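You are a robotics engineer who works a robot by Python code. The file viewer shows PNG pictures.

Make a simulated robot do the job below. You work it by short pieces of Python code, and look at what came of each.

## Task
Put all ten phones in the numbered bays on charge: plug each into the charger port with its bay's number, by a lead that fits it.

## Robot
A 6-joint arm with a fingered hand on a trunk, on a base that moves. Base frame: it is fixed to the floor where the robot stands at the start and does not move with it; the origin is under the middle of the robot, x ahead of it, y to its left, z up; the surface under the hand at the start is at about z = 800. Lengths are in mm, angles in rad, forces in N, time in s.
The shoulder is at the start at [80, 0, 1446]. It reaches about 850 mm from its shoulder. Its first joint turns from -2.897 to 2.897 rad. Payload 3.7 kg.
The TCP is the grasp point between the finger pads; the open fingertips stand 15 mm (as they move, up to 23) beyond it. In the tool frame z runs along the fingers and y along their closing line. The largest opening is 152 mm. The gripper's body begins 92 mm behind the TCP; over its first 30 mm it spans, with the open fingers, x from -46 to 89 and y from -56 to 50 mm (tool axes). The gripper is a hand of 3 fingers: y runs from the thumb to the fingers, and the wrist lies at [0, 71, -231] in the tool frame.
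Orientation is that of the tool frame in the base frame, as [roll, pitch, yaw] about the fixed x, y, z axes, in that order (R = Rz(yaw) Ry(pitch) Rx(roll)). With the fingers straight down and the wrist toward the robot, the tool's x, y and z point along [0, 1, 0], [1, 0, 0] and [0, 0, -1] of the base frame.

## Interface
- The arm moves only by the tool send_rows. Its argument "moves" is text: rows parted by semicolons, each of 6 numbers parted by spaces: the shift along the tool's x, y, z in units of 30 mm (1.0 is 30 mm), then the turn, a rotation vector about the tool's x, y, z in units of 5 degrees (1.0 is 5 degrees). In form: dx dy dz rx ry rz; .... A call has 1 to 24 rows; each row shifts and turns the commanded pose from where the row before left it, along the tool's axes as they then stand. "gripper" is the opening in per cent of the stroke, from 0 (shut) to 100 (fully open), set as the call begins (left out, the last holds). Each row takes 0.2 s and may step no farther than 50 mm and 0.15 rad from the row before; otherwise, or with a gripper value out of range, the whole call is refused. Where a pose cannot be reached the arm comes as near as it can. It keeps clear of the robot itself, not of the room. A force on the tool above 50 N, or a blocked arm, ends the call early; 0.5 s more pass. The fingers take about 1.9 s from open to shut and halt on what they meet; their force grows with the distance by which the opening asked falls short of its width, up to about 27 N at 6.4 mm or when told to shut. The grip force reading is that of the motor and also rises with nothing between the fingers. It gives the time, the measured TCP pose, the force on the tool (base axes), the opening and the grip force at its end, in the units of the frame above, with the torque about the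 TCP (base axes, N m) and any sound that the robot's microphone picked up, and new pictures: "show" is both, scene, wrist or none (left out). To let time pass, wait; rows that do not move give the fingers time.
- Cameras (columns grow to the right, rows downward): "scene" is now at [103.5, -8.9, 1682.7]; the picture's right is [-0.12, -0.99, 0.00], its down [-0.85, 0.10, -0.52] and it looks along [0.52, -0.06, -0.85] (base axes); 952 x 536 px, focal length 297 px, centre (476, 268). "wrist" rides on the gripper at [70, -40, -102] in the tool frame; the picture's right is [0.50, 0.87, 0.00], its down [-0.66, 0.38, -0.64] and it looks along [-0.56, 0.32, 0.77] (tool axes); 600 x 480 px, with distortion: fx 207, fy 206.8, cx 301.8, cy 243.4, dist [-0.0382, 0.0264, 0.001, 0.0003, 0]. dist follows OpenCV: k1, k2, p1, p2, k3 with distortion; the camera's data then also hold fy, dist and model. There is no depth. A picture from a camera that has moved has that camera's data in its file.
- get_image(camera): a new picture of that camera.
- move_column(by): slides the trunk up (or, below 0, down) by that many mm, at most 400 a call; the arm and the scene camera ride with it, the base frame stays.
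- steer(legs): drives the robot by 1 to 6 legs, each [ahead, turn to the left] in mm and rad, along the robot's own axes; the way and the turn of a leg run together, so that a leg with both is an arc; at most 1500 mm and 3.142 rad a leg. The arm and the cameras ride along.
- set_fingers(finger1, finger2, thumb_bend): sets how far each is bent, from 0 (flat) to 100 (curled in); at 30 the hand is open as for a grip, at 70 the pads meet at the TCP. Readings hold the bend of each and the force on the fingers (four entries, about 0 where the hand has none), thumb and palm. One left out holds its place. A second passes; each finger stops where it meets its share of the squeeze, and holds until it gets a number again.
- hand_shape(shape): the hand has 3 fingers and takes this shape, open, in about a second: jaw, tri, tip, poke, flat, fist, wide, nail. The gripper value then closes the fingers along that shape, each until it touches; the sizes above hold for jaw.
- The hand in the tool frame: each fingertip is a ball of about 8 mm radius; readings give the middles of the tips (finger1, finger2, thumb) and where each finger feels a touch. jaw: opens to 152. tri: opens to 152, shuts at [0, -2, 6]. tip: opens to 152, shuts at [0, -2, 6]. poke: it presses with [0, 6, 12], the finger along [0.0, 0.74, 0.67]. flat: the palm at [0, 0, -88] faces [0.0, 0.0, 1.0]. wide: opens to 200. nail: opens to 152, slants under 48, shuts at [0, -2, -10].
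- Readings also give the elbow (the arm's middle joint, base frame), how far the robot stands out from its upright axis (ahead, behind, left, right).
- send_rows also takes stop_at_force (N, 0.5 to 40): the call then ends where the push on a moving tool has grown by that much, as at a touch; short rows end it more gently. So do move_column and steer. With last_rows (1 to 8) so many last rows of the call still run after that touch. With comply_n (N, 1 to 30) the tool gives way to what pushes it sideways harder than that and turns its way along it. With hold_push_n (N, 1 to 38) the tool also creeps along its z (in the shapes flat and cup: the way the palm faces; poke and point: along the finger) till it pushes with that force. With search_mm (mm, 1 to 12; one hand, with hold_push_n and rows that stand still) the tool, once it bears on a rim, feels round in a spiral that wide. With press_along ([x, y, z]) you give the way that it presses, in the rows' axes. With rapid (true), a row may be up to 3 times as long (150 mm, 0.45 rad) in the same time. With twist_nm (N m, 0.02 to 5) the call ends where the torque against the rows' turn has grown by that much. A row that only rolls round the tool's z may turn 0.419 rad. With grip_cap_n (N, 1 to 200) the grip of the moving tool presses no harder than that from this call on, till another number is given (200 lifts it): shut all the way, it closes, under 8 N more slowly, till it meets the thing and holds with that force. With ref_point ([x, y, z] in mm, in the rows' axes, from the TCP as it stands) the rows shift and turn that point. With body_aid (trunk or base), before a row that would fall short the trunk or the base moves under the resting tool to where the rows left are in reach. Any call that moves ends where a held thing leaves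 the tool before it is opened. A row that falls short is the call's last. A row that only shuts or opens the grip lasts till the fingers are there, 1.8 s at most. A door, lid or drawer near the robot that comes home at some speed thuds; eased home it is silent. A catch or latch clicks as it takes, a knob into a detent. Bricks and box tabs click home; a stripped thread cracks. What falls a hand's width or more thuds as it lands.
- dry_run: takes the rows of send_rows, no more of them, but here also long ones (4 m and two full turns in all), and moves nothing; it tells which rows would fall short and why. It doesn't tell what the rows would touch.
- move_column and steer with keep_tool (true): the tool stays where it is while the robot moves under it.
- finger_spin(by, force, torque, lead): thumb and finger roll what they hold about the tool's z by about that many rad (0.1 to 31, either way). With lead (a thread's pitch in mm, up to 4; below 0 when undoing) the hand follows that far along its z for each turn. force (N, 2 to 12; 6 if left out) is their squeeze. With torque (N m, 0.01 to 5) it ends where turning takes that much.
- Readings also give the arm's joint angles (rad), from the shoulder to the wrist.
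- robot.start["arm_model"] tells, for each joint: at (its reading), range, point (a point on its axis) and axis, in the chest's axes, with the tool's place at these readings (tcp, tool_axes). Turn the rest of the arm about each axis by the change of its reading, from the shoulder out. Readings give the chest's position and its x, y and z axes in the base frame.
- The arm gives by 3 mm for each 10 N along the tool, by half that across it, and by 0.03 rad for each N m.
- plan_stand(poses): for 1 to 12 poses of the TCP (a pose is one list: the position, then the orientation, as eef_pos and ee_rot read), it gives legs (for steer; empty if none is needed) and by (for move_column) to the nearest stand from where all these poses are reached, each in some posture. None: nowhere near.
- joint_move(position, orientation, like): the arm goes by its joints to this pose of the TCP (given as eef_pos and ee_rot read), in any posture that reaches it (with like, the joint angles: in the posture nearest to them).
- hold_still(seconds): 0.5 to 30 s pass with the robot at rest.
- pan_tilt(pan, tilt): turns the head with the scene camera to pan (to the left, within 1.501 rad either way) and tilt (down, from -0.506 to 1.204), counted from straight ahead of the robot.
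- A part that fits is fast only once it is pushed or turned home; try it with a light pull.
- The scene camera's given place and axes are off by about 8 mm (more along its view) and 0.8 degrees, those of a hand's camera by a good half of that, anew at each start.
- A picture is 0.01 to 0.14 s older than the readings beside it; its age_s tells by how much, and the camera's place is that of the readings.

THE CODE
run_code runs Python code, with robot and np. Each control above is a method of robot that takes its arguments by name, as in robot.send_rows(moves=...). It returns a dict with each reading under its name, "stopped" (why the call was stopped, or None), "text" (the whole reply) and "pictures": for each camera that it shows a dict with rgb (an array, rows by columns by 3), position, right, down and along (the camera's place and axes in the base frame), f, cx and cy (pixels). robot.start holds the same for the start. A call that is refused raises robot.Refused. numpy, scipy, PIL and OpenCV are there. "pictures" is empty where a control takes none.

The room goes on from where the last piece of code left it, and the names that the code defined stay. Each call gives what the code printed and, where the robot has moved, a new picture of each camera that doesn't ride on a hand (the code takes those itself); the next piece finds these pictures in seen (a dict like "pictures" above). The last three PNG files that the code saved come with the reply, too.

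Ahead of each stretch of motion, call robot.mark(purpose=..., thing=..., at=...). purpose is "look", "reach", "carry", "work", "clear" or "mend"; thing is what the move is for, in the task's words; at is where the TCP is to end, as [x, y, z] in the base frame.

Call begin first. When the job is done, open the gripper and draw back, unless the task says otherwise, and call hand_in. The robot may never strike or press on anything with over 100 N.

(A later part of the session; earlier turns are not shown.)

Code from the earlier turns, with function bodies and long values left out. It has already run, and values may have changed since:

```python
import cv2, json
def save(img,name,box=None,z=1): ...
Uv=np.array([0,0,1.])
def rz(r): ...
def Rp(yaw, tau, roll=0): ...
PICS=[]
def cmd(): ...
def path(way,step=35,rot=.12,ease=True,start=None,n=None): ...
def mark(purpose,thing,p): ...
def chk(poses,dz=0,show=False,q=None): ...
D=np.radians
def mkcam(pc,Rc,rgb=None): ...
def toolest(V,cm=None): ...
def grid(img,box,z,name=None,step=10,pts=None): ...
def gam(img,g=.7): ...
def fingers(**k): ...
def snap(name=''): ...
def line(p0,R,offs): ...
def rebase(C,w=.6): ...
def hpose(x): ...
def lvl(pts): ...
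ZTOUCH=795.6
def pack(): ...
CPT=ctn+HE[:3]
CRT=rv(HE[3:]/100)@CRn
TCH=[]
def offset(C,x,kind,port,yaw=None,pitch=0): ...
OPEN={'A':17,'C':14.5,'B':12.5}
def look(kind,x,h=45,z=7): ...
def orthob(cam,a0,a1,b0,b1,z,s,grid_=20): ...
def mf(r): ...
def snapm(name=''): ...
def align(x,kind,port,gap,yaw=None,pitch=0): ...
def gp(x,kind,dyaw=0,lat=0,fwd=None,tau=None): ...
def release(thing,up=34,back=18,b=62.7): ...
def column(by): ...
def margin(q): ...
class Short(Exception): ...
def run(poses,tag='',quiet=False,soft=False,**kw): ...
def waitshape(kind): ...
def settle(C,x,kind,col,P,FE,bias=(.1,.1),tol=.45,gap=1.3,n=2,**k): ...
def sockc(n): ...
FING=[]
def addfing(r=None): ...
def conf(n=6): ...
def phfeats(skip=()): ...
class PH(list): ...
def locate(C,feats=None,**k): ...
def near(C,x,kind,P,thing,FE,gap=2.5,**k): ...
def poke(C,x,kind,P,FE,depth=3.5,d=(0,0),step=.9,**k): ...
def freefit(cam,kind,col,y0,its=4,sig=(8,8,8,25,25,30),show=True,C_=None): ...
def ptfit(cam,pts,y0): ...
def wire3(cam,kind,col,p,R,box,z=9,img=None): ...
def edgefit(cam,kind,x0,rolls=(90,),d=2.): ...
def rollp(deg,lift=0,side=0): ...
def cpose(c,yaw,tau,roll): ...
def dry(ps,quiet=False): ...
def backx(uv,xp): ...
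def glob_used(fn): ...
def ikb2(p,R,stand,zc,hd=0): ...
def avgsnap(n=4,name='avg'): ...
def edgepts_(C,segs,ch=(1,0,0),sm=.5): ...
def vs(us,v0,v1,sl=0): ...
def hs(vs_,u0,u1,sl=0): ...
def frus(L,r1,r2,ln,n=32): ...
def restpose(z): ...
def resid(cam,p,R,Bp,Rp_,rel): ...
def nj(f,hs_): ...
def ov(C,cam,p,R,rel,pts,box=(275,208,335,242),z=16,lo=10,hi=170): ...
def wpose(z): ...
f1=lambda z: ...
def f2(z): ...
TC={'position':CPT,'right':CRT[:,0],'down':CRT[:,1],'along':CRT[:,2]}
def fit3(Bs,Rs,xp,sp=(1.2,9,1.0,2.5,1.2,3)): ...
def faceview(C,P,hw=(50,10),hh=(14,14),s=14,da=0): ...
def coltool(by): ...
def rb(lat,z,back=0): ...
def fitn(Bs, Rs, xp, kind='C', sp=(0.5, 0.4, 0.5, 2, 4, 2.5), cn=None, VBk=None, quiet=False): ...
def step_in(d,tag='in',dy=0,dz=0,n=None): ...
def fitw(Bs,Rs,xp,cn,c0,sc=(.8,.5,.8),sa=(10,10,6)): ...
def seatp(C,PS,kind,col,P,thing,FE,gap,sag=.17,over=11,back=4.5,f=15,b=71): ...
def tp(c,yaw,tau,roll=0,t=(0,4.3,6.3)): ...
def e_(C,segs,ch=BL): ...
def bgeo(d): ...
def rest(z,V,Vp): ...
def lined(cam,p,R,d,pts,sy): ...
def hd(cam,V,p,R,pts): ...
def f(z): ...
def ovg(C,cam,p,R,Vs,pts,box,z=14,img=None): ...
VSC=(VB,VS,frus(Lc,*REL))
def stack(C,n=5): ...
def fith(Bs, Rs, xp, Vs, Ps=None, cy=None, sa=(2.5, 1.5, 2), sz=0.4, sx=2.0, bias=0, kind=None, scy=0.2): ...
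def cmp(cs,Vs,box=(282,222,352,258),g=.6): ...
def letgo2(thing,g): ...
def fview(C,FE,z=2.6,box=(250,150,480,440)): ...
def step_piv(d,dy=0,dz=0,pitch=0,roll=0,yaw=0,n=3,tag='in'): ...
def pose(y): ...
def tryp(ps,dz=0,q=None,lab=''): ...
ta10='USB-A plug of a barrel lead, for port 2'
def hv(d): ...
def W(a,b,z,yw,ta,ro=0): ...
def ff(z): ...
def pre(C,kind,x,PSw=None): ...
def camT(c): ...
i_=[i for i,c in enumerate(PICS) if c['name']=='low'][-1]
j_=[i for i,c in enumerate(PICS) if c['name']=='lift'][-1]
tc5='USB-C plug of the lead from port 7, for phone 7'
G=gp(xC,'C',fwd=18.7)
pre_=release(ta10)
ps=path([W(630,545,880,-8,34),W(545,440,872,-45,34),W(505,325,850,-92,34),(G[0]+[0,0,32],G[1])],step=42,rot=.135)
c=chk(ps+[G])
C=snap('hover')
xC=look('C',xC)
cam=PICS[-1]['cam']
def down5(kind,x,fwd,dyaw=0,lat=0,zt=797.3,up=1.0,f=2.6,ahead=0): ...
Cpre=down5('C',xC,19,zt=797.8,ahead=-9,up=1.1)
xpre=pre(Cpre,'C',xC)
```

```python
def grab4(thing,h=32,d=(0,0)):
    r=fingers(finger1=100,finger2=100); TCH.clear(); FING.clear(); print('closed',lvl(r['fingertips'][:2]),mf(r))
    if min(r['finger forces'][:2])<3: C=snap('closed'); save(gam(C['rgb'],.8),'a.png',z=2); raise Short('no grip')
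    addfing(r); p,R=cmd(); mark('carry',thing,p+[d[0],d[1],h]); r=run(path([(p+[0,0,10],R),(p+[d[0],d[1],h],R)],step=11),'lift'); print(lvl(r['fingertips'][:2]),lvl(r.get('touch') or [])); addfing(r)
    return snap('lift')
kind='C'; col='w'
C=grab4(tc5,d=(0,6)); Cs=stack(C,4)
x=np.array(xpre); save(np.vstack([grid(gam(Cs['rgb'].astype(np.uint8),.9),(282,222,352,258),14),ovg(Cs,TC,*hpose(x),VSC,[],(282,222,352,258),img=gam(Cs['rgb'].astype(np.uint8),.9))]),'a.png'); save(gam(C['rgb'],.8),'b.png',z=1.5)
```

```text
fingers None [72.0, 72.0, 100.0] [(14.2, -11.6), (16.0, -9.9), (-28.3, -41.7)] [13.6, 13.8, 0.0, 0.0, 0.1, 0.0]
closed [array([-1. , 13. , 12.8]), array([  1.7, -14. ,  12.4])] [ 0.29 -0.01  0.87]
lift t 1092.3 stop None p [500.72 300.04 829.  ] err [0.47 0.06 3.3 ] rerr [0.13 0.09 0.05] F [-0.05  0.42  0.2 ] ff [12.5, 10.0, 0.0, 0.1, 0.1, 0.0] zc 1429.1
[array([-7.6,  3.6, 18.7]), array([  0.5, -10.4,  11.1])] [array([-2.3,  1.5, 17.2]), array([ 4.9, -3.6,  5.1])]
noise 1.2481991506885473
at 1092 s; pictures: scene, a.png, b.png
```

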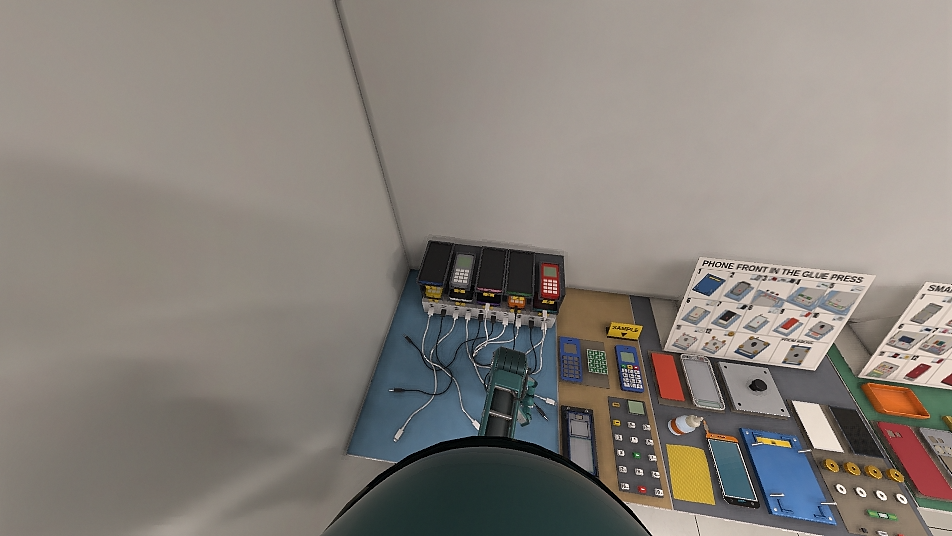

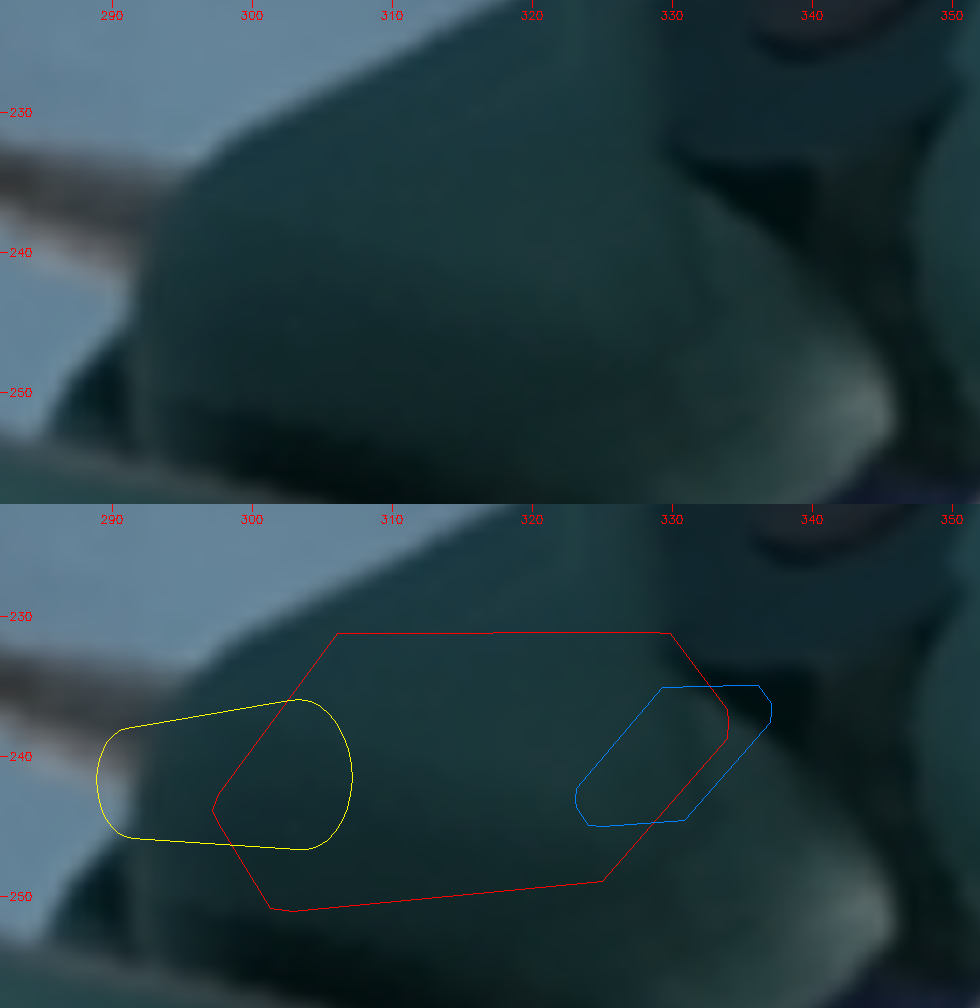

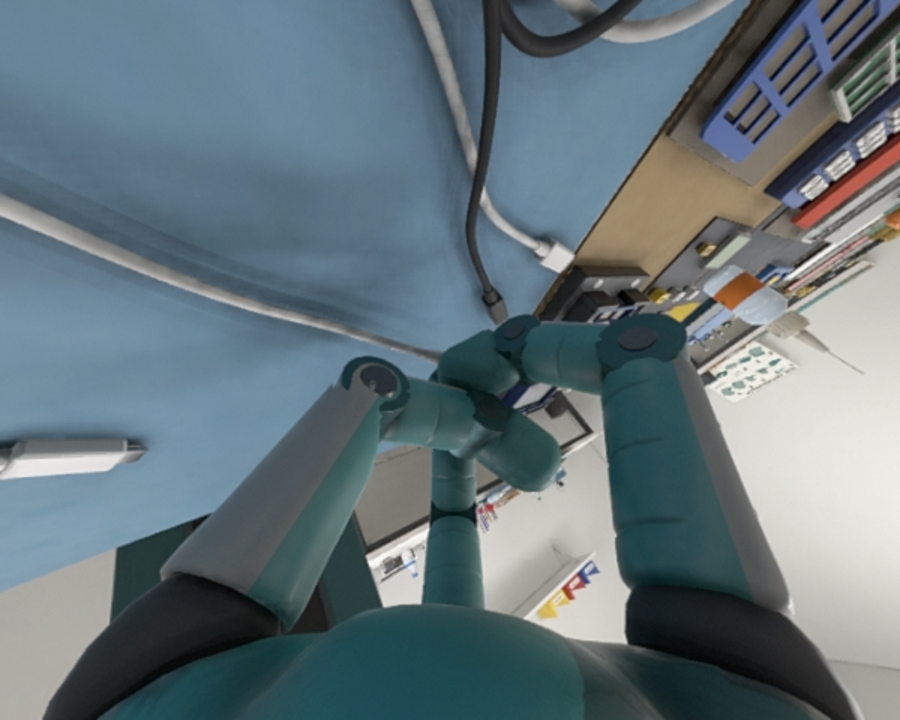

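```python
p,R=cmd(); rebase(C,.8); p,R=cmd()
Rl=Rp(D(-92),D(32),D(-10)); pl=np.array([486,322,802.])
mark('mend',tc5,pl)
r=run(path([(pl+[0,0,8],Rl),(pl,Rl)],step=12,rot=.07),'down',grip_cap_n=17); print(lvl(r['fingertips'][:2]),lvl([q for q in r['touch'][:2] if q is not None]),r['bend'])
C=snap('low'); save(gam(C['rgb'],.8),'b.png',z=1.5)
```

```text
down t 1093.8 stop None p [485.72 319.72 803.5 ] err [-0.28 -2.28  1.5 ] rerr [-0.18 -0.25 -0.1 ] F [ 0.24 -0.18  0.9 ] ff [13.0, 9.8, 0.0, 0.0, 0.0, 0.0] zc 1429.1
[array([-8.2,  3.6, 18.7]), array([-0. , -9.8, 11.2])] [array([-2.6,  1.5, 17.5]), array([ 5.4, -3.4,  4.7])] [80.0, 73.0, 100.0]
at 1094 s; pictures: scene, b.png
```

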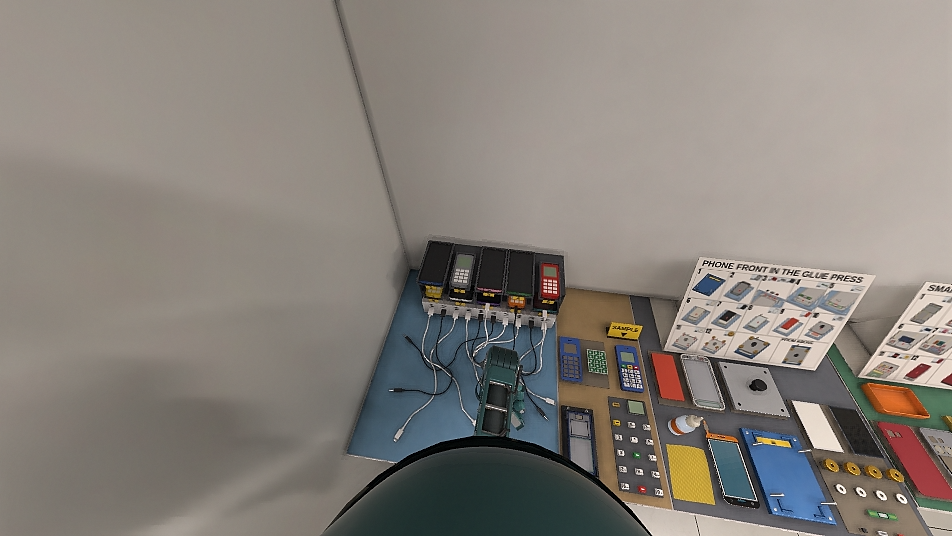

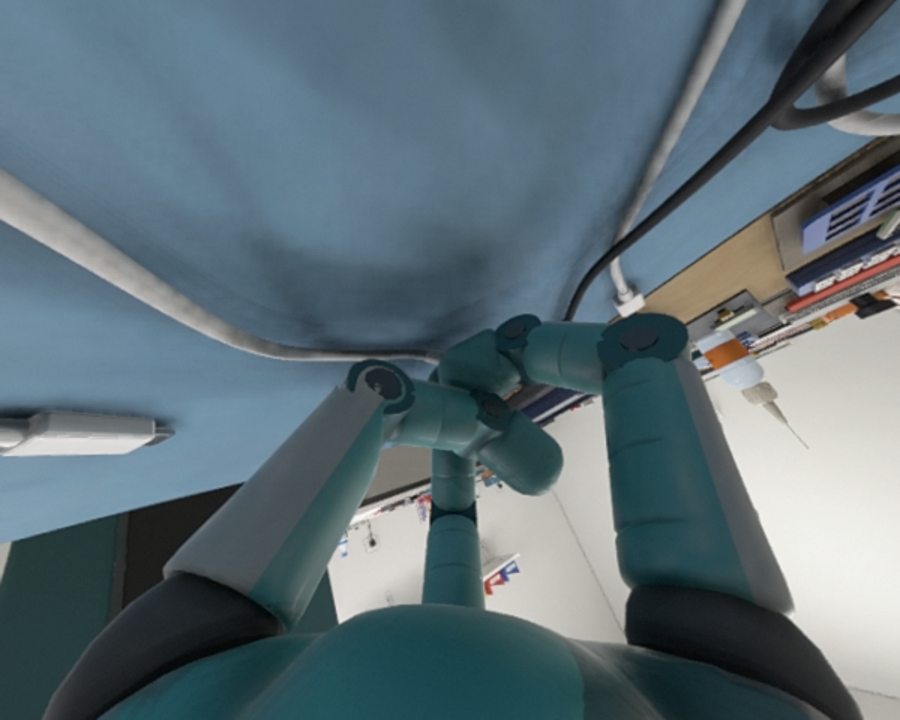

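```python
p,R=cmd(); G=gp(np.array([486,303,D(-92)]),'C',0,0,19)
ps=[(p+[0,0,-1.5],R),(p+[0,0,-1.5],R),(p+[0,0,0],R),(p+[0,0,6],R)]; ps+=path([(G[0]+[0,0,28],G[1])],start=ps[-1],step=10,rot=.11)
r=run(ps,'let go',gripper=OPEN['C'],grip_cap_n=17); fingers(thumb_bend=100)
C=snap('hover'); rebase(C,.8); cam=mkcam(cmd()[0]+cmd()[1]@CPT,cmd()[1]@CRT,C['rgb']); C['cam']=cam
save(gam(orthob(cam,440,540,250,370,806,7),.8),'b.png'); save(gam(C['rgb'],.8),'a.png',z=1.5)
```

```text
let go t 1095.8 stop None p [487.66 320.75 824.3 ] err [ 0.99 -1.24  0.7 ] rerr [-0.13 -0.11  0.04] F [-0.22  0.04  0.1 ] ff [0.0, 0.0, 0.1, 0.0, 0.1, 0.0] zc 1429.1
fingers None [70.0, 70.0, 96.0] [(19.3, -9.5), (20.2, -10.2), (-15.0, -27.0)] [0.1, 0.1, 0.1, 0.0, 0.0, 0.0]
at 1097 s; pictures: scene, b.png, a.png
```

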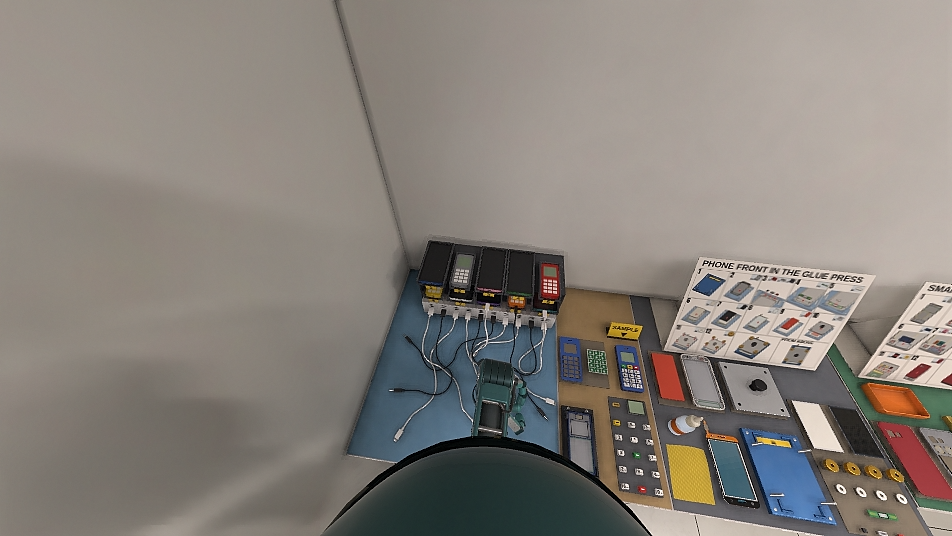

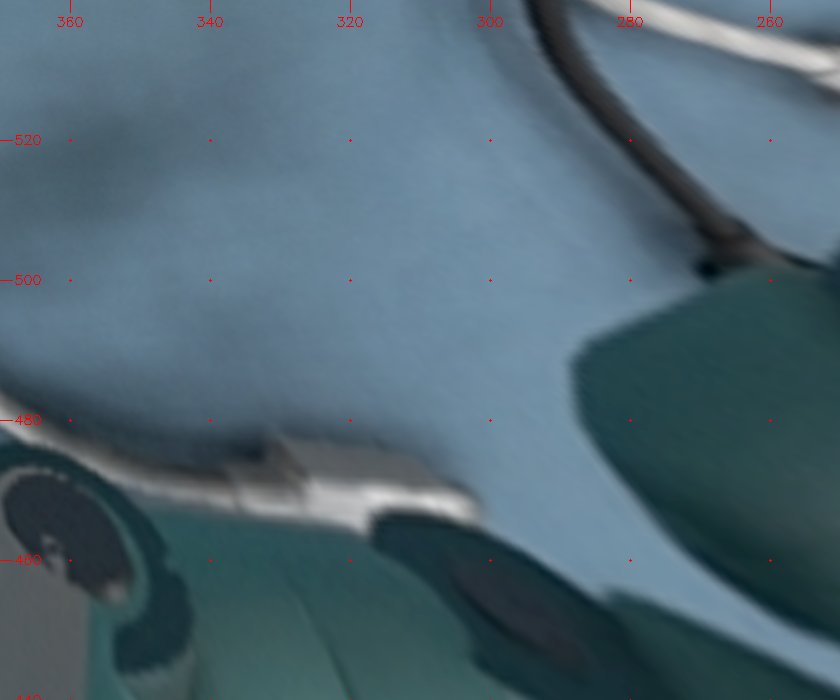

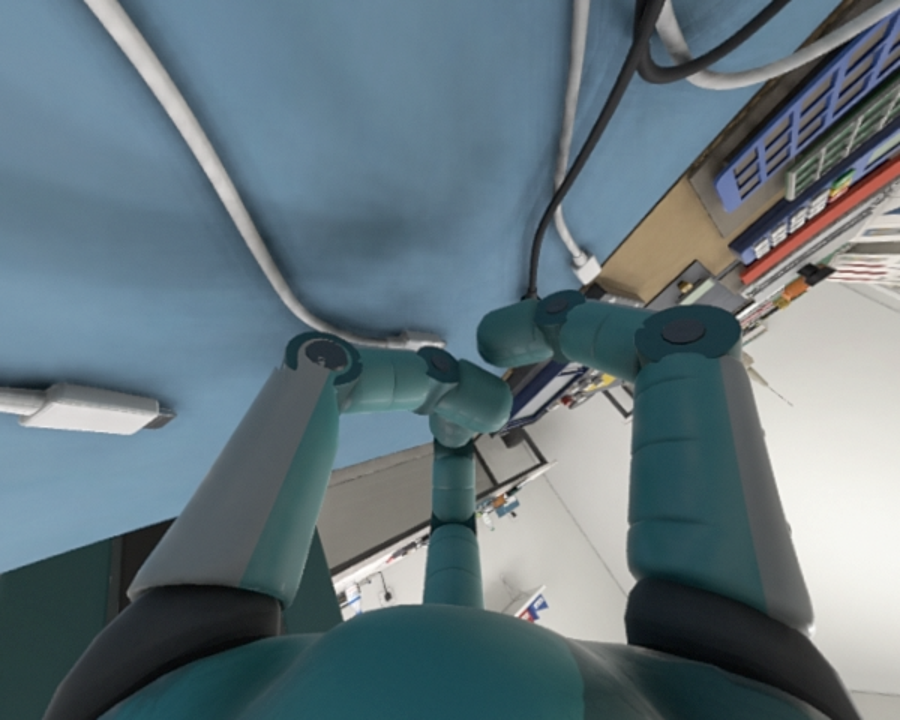

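```python
xC=np.array([470,307,D(-96)]); G=gp(xC,'C',fwd=19); mark('mend',tc5,G[0])
ps=path([(G[0]+[0,0,27],G[1])],step=10); print(chk(ps+[G])[:2]); r=run(ps,'hover'); print(rz(r),r['bend'])
C=snap('hover'); rebase(C,.8); xC=look('C',xC); cam=PICS[-1]['cam']; y,PSx=edgefit(cam,'C',xC,rolls=(0,))
```

```text
(np.float64(0.429), np.float64(0.0))
hover t 1098.4 stop None p [472.72 324.97 821.8 ] err [ 0.73 -0.93 -0.8 ] rerr [-0.18  0.02 -0.14] F [-0.09  0.7  -0.2 ] ff [0.1, 0.0, 0.0, 0.1, 0.1, 0.0] zc 1429.1
[(19.3, -9.5), (20.2, -10.2), (-28.1, -42.8)] [70.0, 70.0, 100.0]
plug [467.59 308.96] -96.9 shift [-2.41  1.96] 0.51 111 117
[(np.float64(85.8), [467.6, 309.2, -97.3, 0.0, -0.9]), (np.float64(85.6), [467.7, 309.1, -96.8, -0.4, -0.6]), (np.float64(85.6), [467.7, 309.1, -96.8, -0.4, -0.6])]
at 1098 s; pictures: scene, a.png
```

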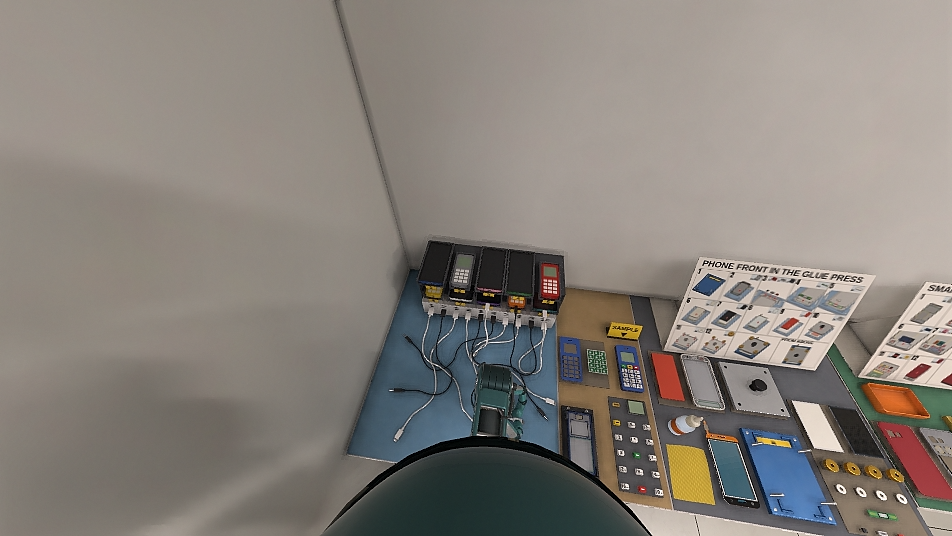

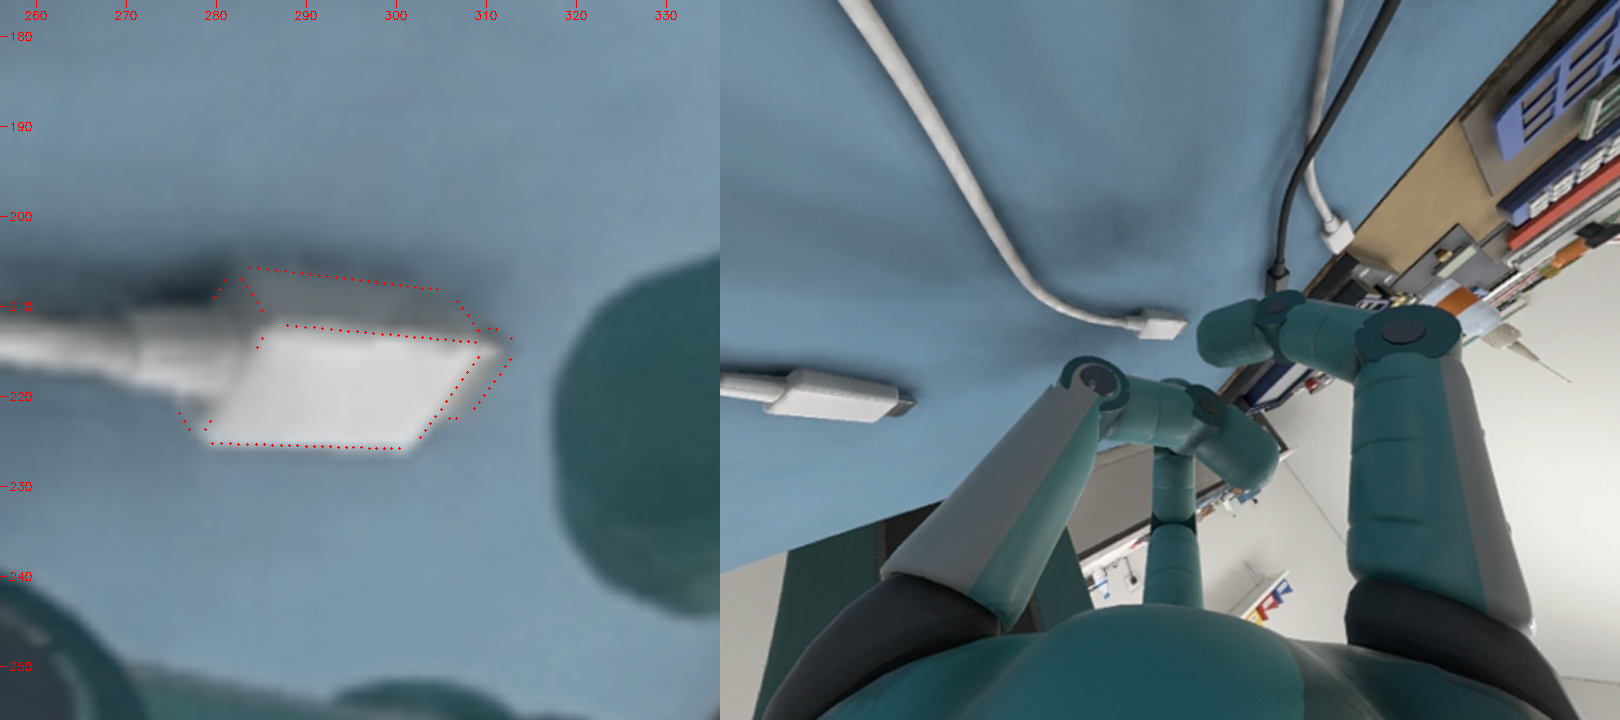

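```python
Cpre=down5('C',xC,18.3,zt=797.8,up=1.3); xpre=pre(Cpre,'C',xC)
r=fingers(finger1=100,finger2=100); print('closed',lvl(r['fingertips'][:2]),lvl([q for q in r['touch'][:2] if q is not None]) if r.get('touch') else None,mf(r))
C=snapm('closed'); save(grid(gam(C['rgb'],.9),(275,210,365,270),10),'b.png')
```

```text
{'a touch in row 7; it went on from row 8': ''}
touch t 1102.2 stop None p [468.84 326.82 798.1 ] err [-0.95 -0.31  4.2 ] rerr [ 0.34  0.07 -0.04] F [-0.95 -0.41  0.3 ] ff [0.0, 0.0, 0.0, 0.0, 0.1, 0.1] zc 1429.1
z 797.6 [0.0, 0.0] [] [array([ 4.3, 16.3, 13.4]), array([  4. , -17.3,  14.1])]
xpre [18.56  1.11  7.4   0.01 -3.65  0.12]
fingers None [72.0, 72.0, 100.0] [(15.5, -10.4), (16.3, -9.8), (-27.5, -44.3)] [8.0, 7.7, 0.1, 0.0, 0.0, 0.1]
closed [array([ 1.7, 13.3, 13. ]), array([  2. , -14.2,  12.5])] [array([6. , 6.4, 6.2]), array([ 5.6, -7. ,  7.4])] [0.23 0.   0.71]
at 1103 s; pictures: scene, a.png, b.png
```

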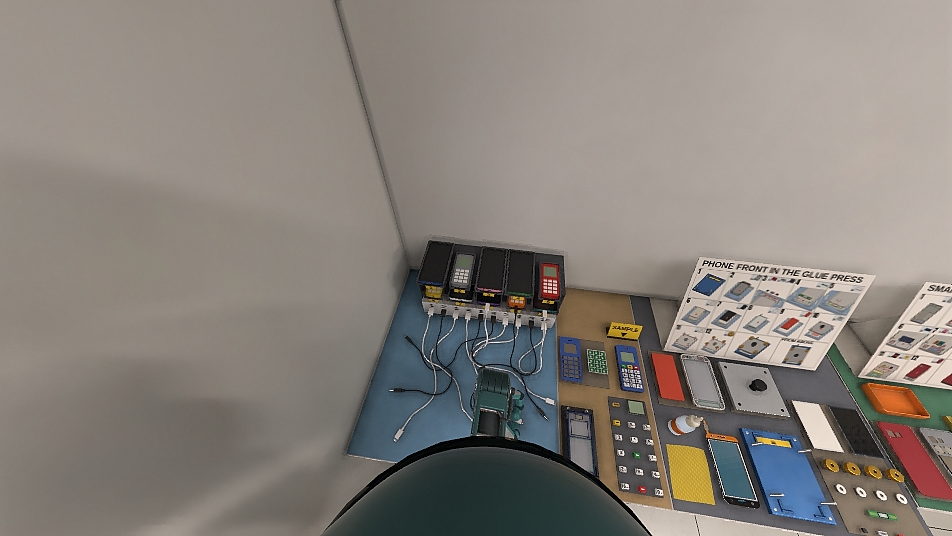

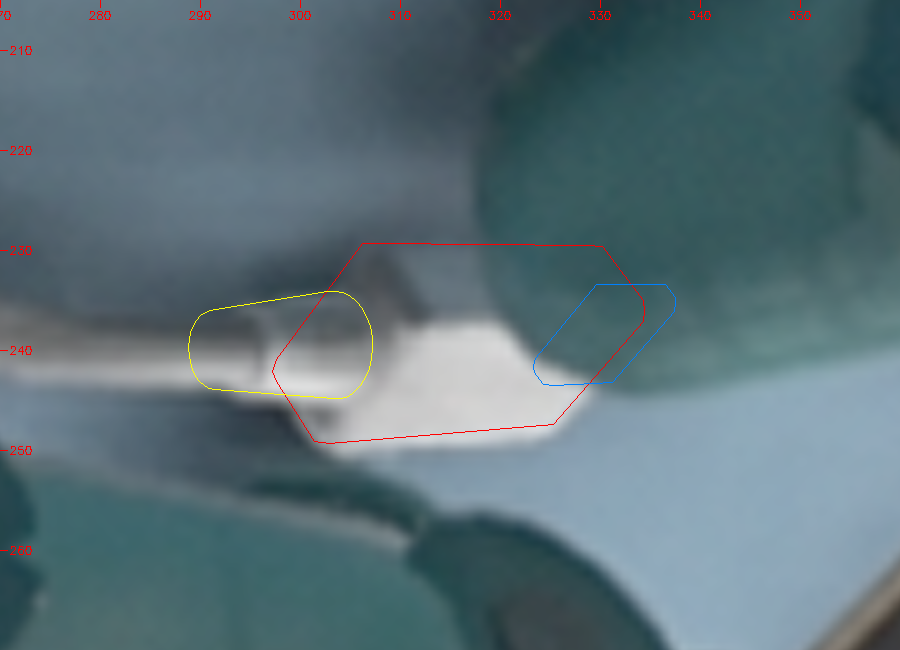

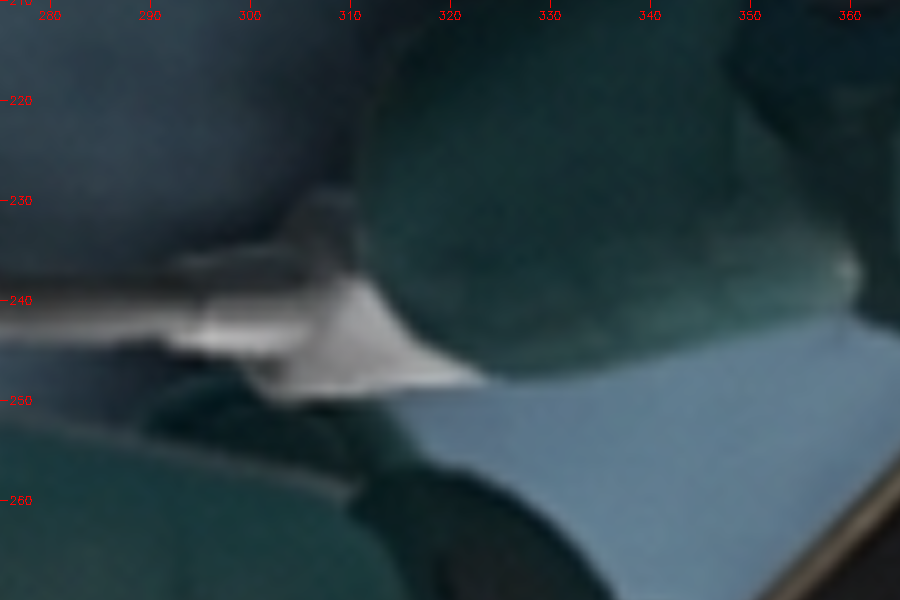

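```python
Cc=C
def lift(thing,h=32,d=(0,0)):
    FING.clear(); addfing(); p,R=cmd(); mark('carry',thing,p+[d[0],d[1],h]); r=run(path([(p+[0,0,10],R),(p+[d[0],d[1],h],R)],step=11),'lift'); print(lvl(r['fingertips'][:2]),lvl([q for q in r['touch'][:2] if q is not None]) if r.get('touch') else None); addfing(r)
    return snap('lift')
C=lift(tc5,d=(3,8)); Cs=stack(C,4)
x=np.array(xpre)+[0,-1.3,0,0,0,0]; im=gam(Cs['rgb'].astype(np.uint8),.9)
save(np.vstack([grid(gam(Cc['rgb'],.8),(282,222,352,258),14),ovg(Cs,TC,*hpose(x),VSC,[],(282,222,352,258),img=im)]),'a.png'); save(gam(C['rgb'],.8),'b.png',z=1.5)
```

```text
lift t 1104.7 stop None p [473.7  334.57 830.7 ] err [ 0.9  -0.55  4.8 ] rerr [ 0.34  0.07 -0.04] F [ 0.05 -0.42 -0.4 ] ff [7.5, 7.6, 0.0, 0.0, 0.0, 0.1] zc 1429.1
[array([ 1.7, 13.3, 13. ]), array([  2. , -14.2,  12.5])] [array([7.2, 7.1, 6. ]), array([ 6.3, -6.2,  7.2])]
noise 1.34778706324272
at 1105 s; pictures: scene, a.png, b.png
```

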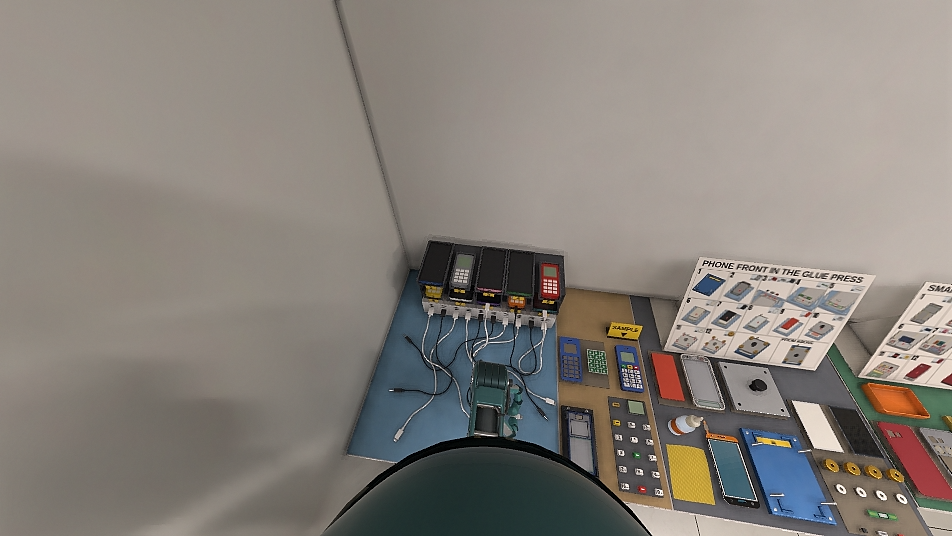

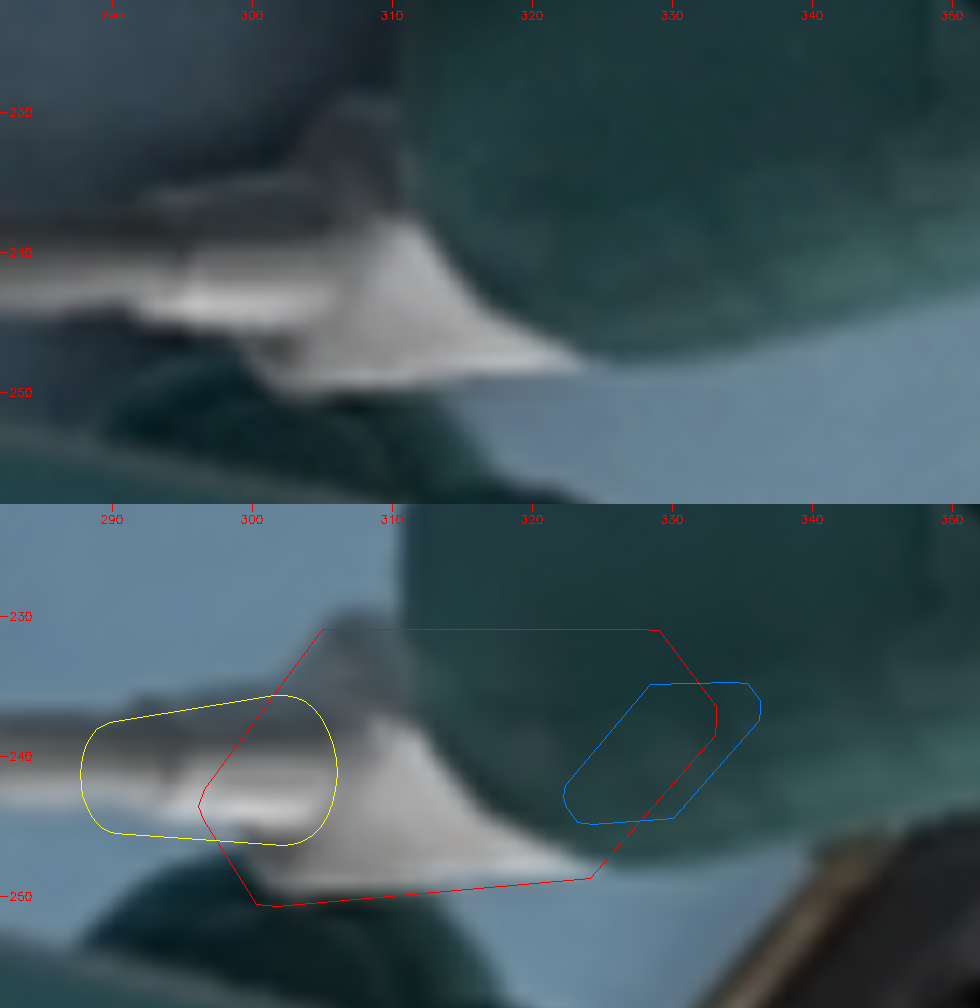

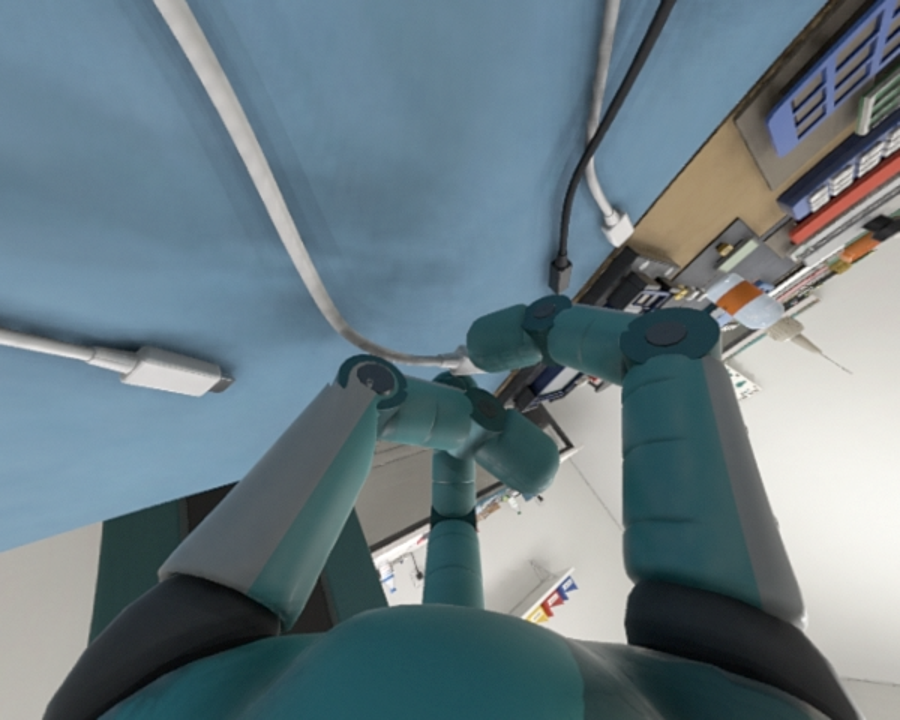

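```python
RD=(1,0,0); BLc=(0,0,1)
Bs=np.r_[e_(Cs,vs([306.5,308],232,226),BLc),e_(Cs,hs([231.5,233.3],307,300),BLc),e_(Cs,vs([303.5,306,309,311.5],253,247),RD),e_(Cs,vs([316,318,320,321.5],252,246.5),RD),e_(Cs,hs([247.8],297,302),RD)]
Rs=np.r_[e_(Cs,vs([293,296,299,301],238,232),BLc),e_(Cs,vs([293.5,295.5,297.5],248,243),RD)]
print(conf())
x=fith(Bs,Rs,np.array(xpre),VSC,sa=(2.5,2,2.5))
save(ovg(Cs,TC,*hpose(x),VSC,np.r_[Bs,Rs],(282,222,352,258),img=im),'a.png')
P=sockc(7); FE=PH(phfeats()); print(P)
T=align(x,'C',P,14)
way=[W(495,385,850,-75,34),W(545,460,880,-35,35),W(630,505,898,-6,34),T]
ps=path(way,step=32,rot=.11); c=chk(ps+[align(x,'C',P,-7),(T[0]+[5,0,30],T[1])]); print(len(ps),c[:2],T[0]); print(np.round([margin(q) for q in c[2]],2)); dry(ps)
```

```text
(array([ 6.28, -0.19,  6.7 ]), np.float64(0.165))
[19.47 -0.21  6.83 -0.73 -3.49 -0.13  0.22] tip [25.75 -0.29  6.45] [0.4  0.56 0.49] was [24.84  1.11  7.  ] [-0.   0.2 -0.1 -0.  -0.1 -0.   0.2  0.3 -0.3 -0.2 -0.   0.1  0.   0.2 -0.1  0.2  0.   3.4 -0.  -0.2] [-0.5 -0.7  1.4 -0.3  0.1 -0.1  1.5]
[748.89 509.84 906.63]
19 (np.float64(0.043), np.float64(0.0)) [709.57 510.2  898.63]
[0.42 0.39 0.36 0.33 0.31 0.28 0.26 0.24 0.21 0.19 0.16 0.14 0.11 0.09 0.08 0.08 0.1  0.13 0.14 0.18 0.04]
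dry: ok
at 1105 s; pictures: scene, a.png
```

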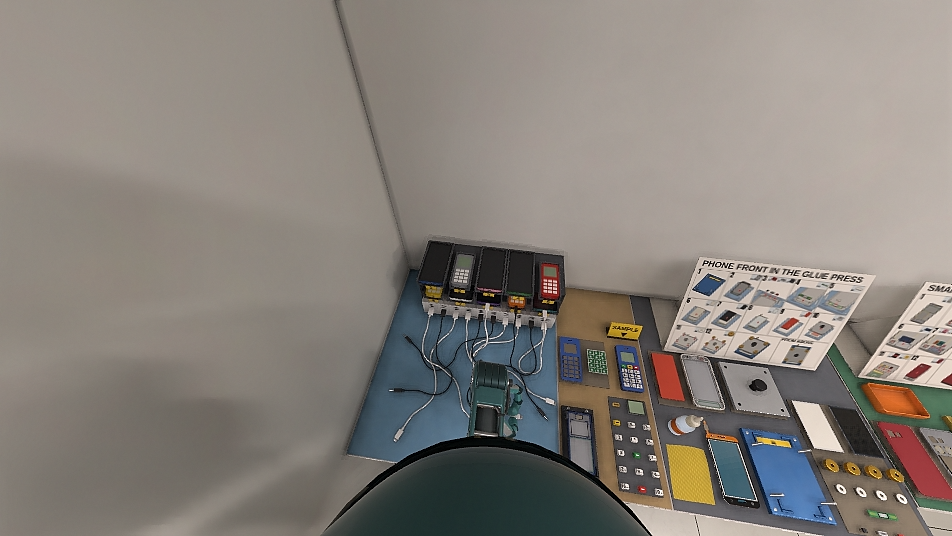

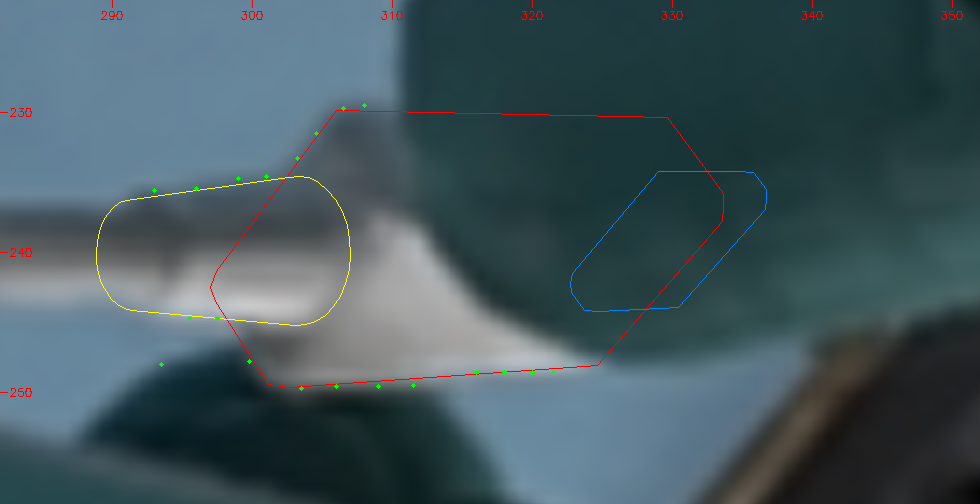

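```python
mark('carry',tc5,T[0]); column(24)
way=[W(497,388,866,-75,34),W(545,460,885,-35,35),W(630,505,898,-6,34),T]
ps=path(way,step=32,rot=.11); c=chk(ps+[align(x,'C',P,-7),(T[0]+[5,0,30],T[1])]); print(len(ps),c[:2]); assert c[0]>.03
r=run(ps,'carry'); addfing(); print(lvl(r['fingertips'][:2]),lvl(r['touch'][:2]))
C0=Cs; C=snap('front'); locate(C,FE); offset(C,x,'C',P); Cs=stack(C,4)
im=gam(Cs['rgb'].astype(np.uint8),.8)
save(np.vstack([grid(im,(282,222,352,258),14),ovg(Cs,TC,*hpose(x),VSC,[],(282,222,352,258),img=im)]),'a.png'); save(gam(C['rgb'],.8),'b.png',z=1.5)
```

```text
column None 20.1 expected [472.79 335.13 846.  ] meas [473.27 335.66 853.2 ]
19 (np.float64(0.115), np.float64(0.0))
carry t 1109.8 stop None p [709.58 507.15 902.8 ] err [ 0.01 -3.05  4.17] rerr [ 0.21  0.17 -0.22] F [-0.04  0.28 -0.3 ] ff [7.6, 7.6, 0.0, 0.0, 0.1, 0.0] zc 1449.2
[array([ 1.7, 13.3, 13. ]), array([  2. , -14.2,  12.5])] [array([6.4, 5.8, 7.3]), array([ 6.9, -5.8,  7. ])]
locate2 [-0.06 -0.44  2.61  0.12  0.19  0.09] sd [0.05 0.05 0.04] med 0.24 [('L1', 25), ('L2', 17), ('L3', 13), ('S3', 20), ('L4', 11), ('L5', 19), ('L6', 36), ('S6', 16), ('L7', 8), ('L9', 11), ('P2', 9), ('D3', 37), ('D4', 37), ('D5', 33), ('D1', 30), ('D2', 44)]
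tip-port (fwd,left,up) [-13.86  -2.57   5.53] angle (roll,-pitch,yaw) [ 0.26  0.3  -0.  ]
noise 4.400312769521811
at 1110 s; pictures: scene, a.png, b.png
```

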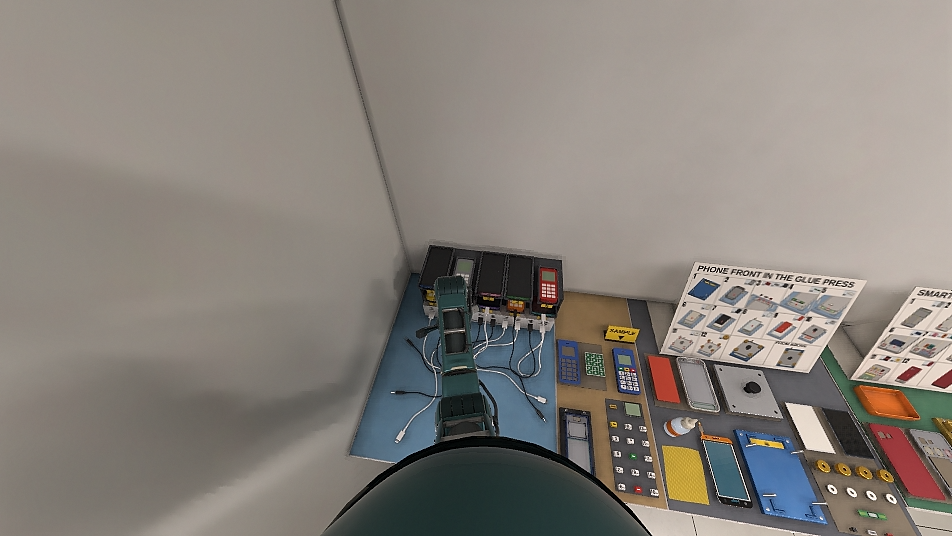

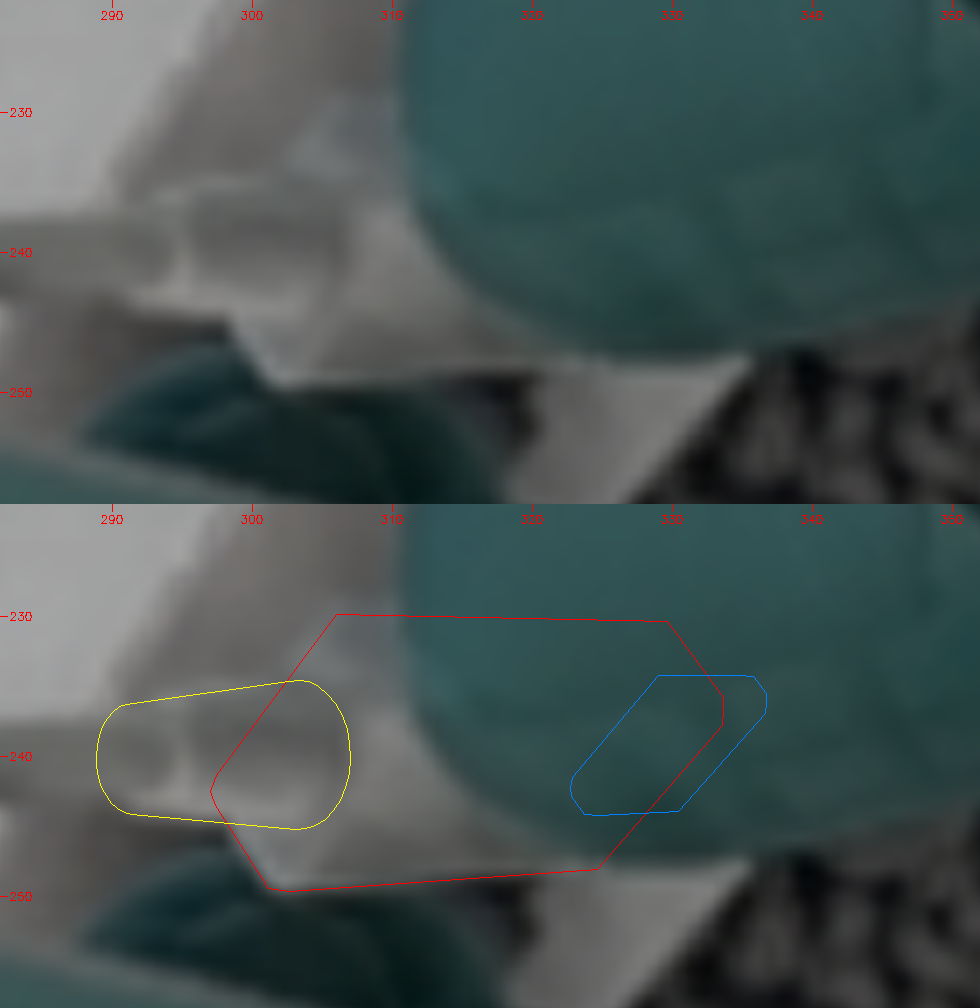

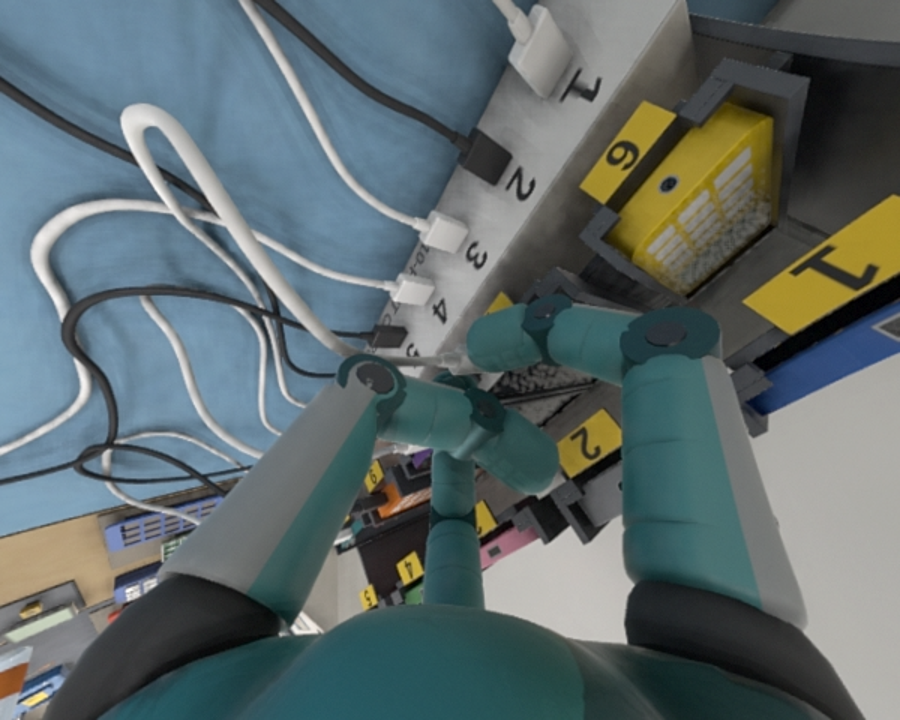

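```python
C=near(C,x,'C',P,tc5,FE)
C,ok=settle(C,x,'C','w',P,FE,bias=(0,.1),tol=.55); print(ok)
C1=C
if ok:
    C=poke(C,x,'C',P,FE,depth=3.6); cmp((C1,C),VSC)
```

```text
locate2 [-0.07  0.21  0.33  0.01  0.09  0.04] sd [0.06 0.04 0.04] med 0.24 [('L1', 23), ('L2', 17), ('S3', 5), ('L4', 11), ('L5', 11), ('L6', 36), ('S6', 16), ('L7', 8), ('P2', 9), ('D3', 37), ('D4', 37), ('D1', 34), ('D2', 44)]
tip-port (fwd,left,up) [-2.35  0.71  0.58] angle (roll,-pitch,yaw) [-0.08 -0.05 -0.05]
locate2 [-0.26 -0.44 -0.11  0.01  0.09  0.  ] sd [0.05 0.04 0.04] med 0.25 [('L1', 21), ('L2', 17), ('S3', 6), ('L4', 11), ('L5', 11), ('L6', 36), ('S6', 16), ('L7', 7), ('L8', 5), ('L9', 9), ('P2', 9), ('D3', 37), ('D4', 37), ('D1', 34), ('D2', 44)]
tip-port (fwd,left,up) [-1.16 -0.11 -1.1 ] angle (roll,-pitch,yaw) [-0.04 -0.1  -0.06]
locate2 [-0.08 -0.07  0.67 -0.01  0.15  0.04] sd [0.06 0.04 0.04] med 0.25 [('L1', 22), ('L2', 17), ('S3', 5), ('L4', 11), ('L5', 11), ('L6', 36), ('S6', 16), ('L7', 7), ('L8', 5), ('P2', 9), ('D3', 37), ('D4', 37), ('D1', 34), ('D2', 44)]
tip-port (fwd,left,up) [-1.34  0.92 -0.2 ] angle (roll,-pitch,yaw) [-0.06 -0.07 -0.05]
False
at 1112 s; pictures: scene
```

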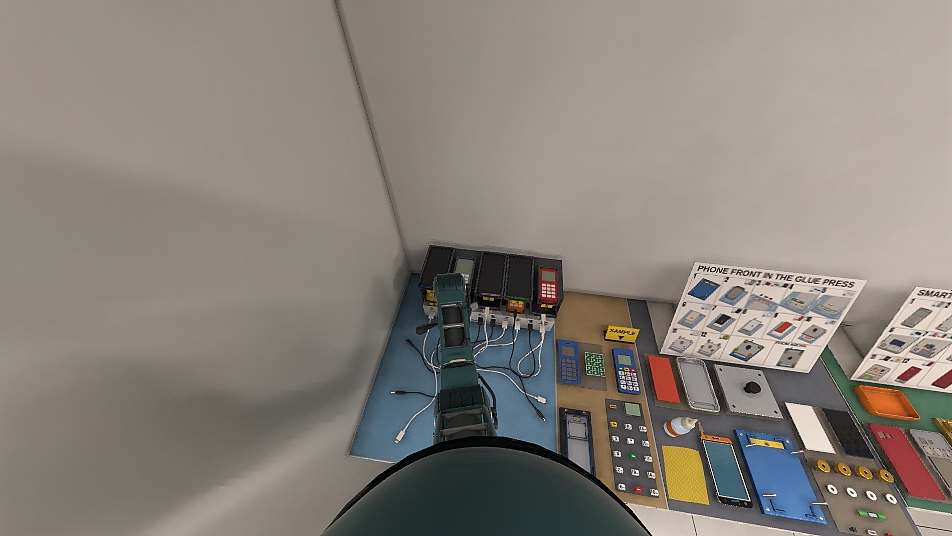

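```python
C=poke(C,x,'C',P,FE,depth=3.6,d=(-.7,.4)); cmp((C1,C),VSC)
```

```text
F [-2.24  0.05 -0.06] T [ 0.   -0.01 -0.02] acts at y,z [-9.  6.]
None
locate2 [ 0.35 -0.19 -0.25  0.01  0.11 -0.  ] sd [0.07 0.04 0.04] med 0.26 [('L1', 21), ('L2', 17), ('L4', 16), ('L5', 11), ('L6', 36), ('S6', 16), ('L7', 17), ('L8', 5), ('P2', 9), ('D3', 37), ('D4', 37), ('D1', 34), ('D2', 44)]
tip-port (fwd,left,up) [ 3.38 -0.39  0.31] angle (roll,-pitch,yaw) [-0.04 -0.24 -0.07]
touch [array([6.1, 5.4, 7.4]), array([ 6.5, -7. ,  7.1])] tips [array([ 0. , 12.7, 13.4]), array([  2. , -14.2,  12.5])] [7.7, 7.8]
at 1115 s; pictures: scene, a.png
```

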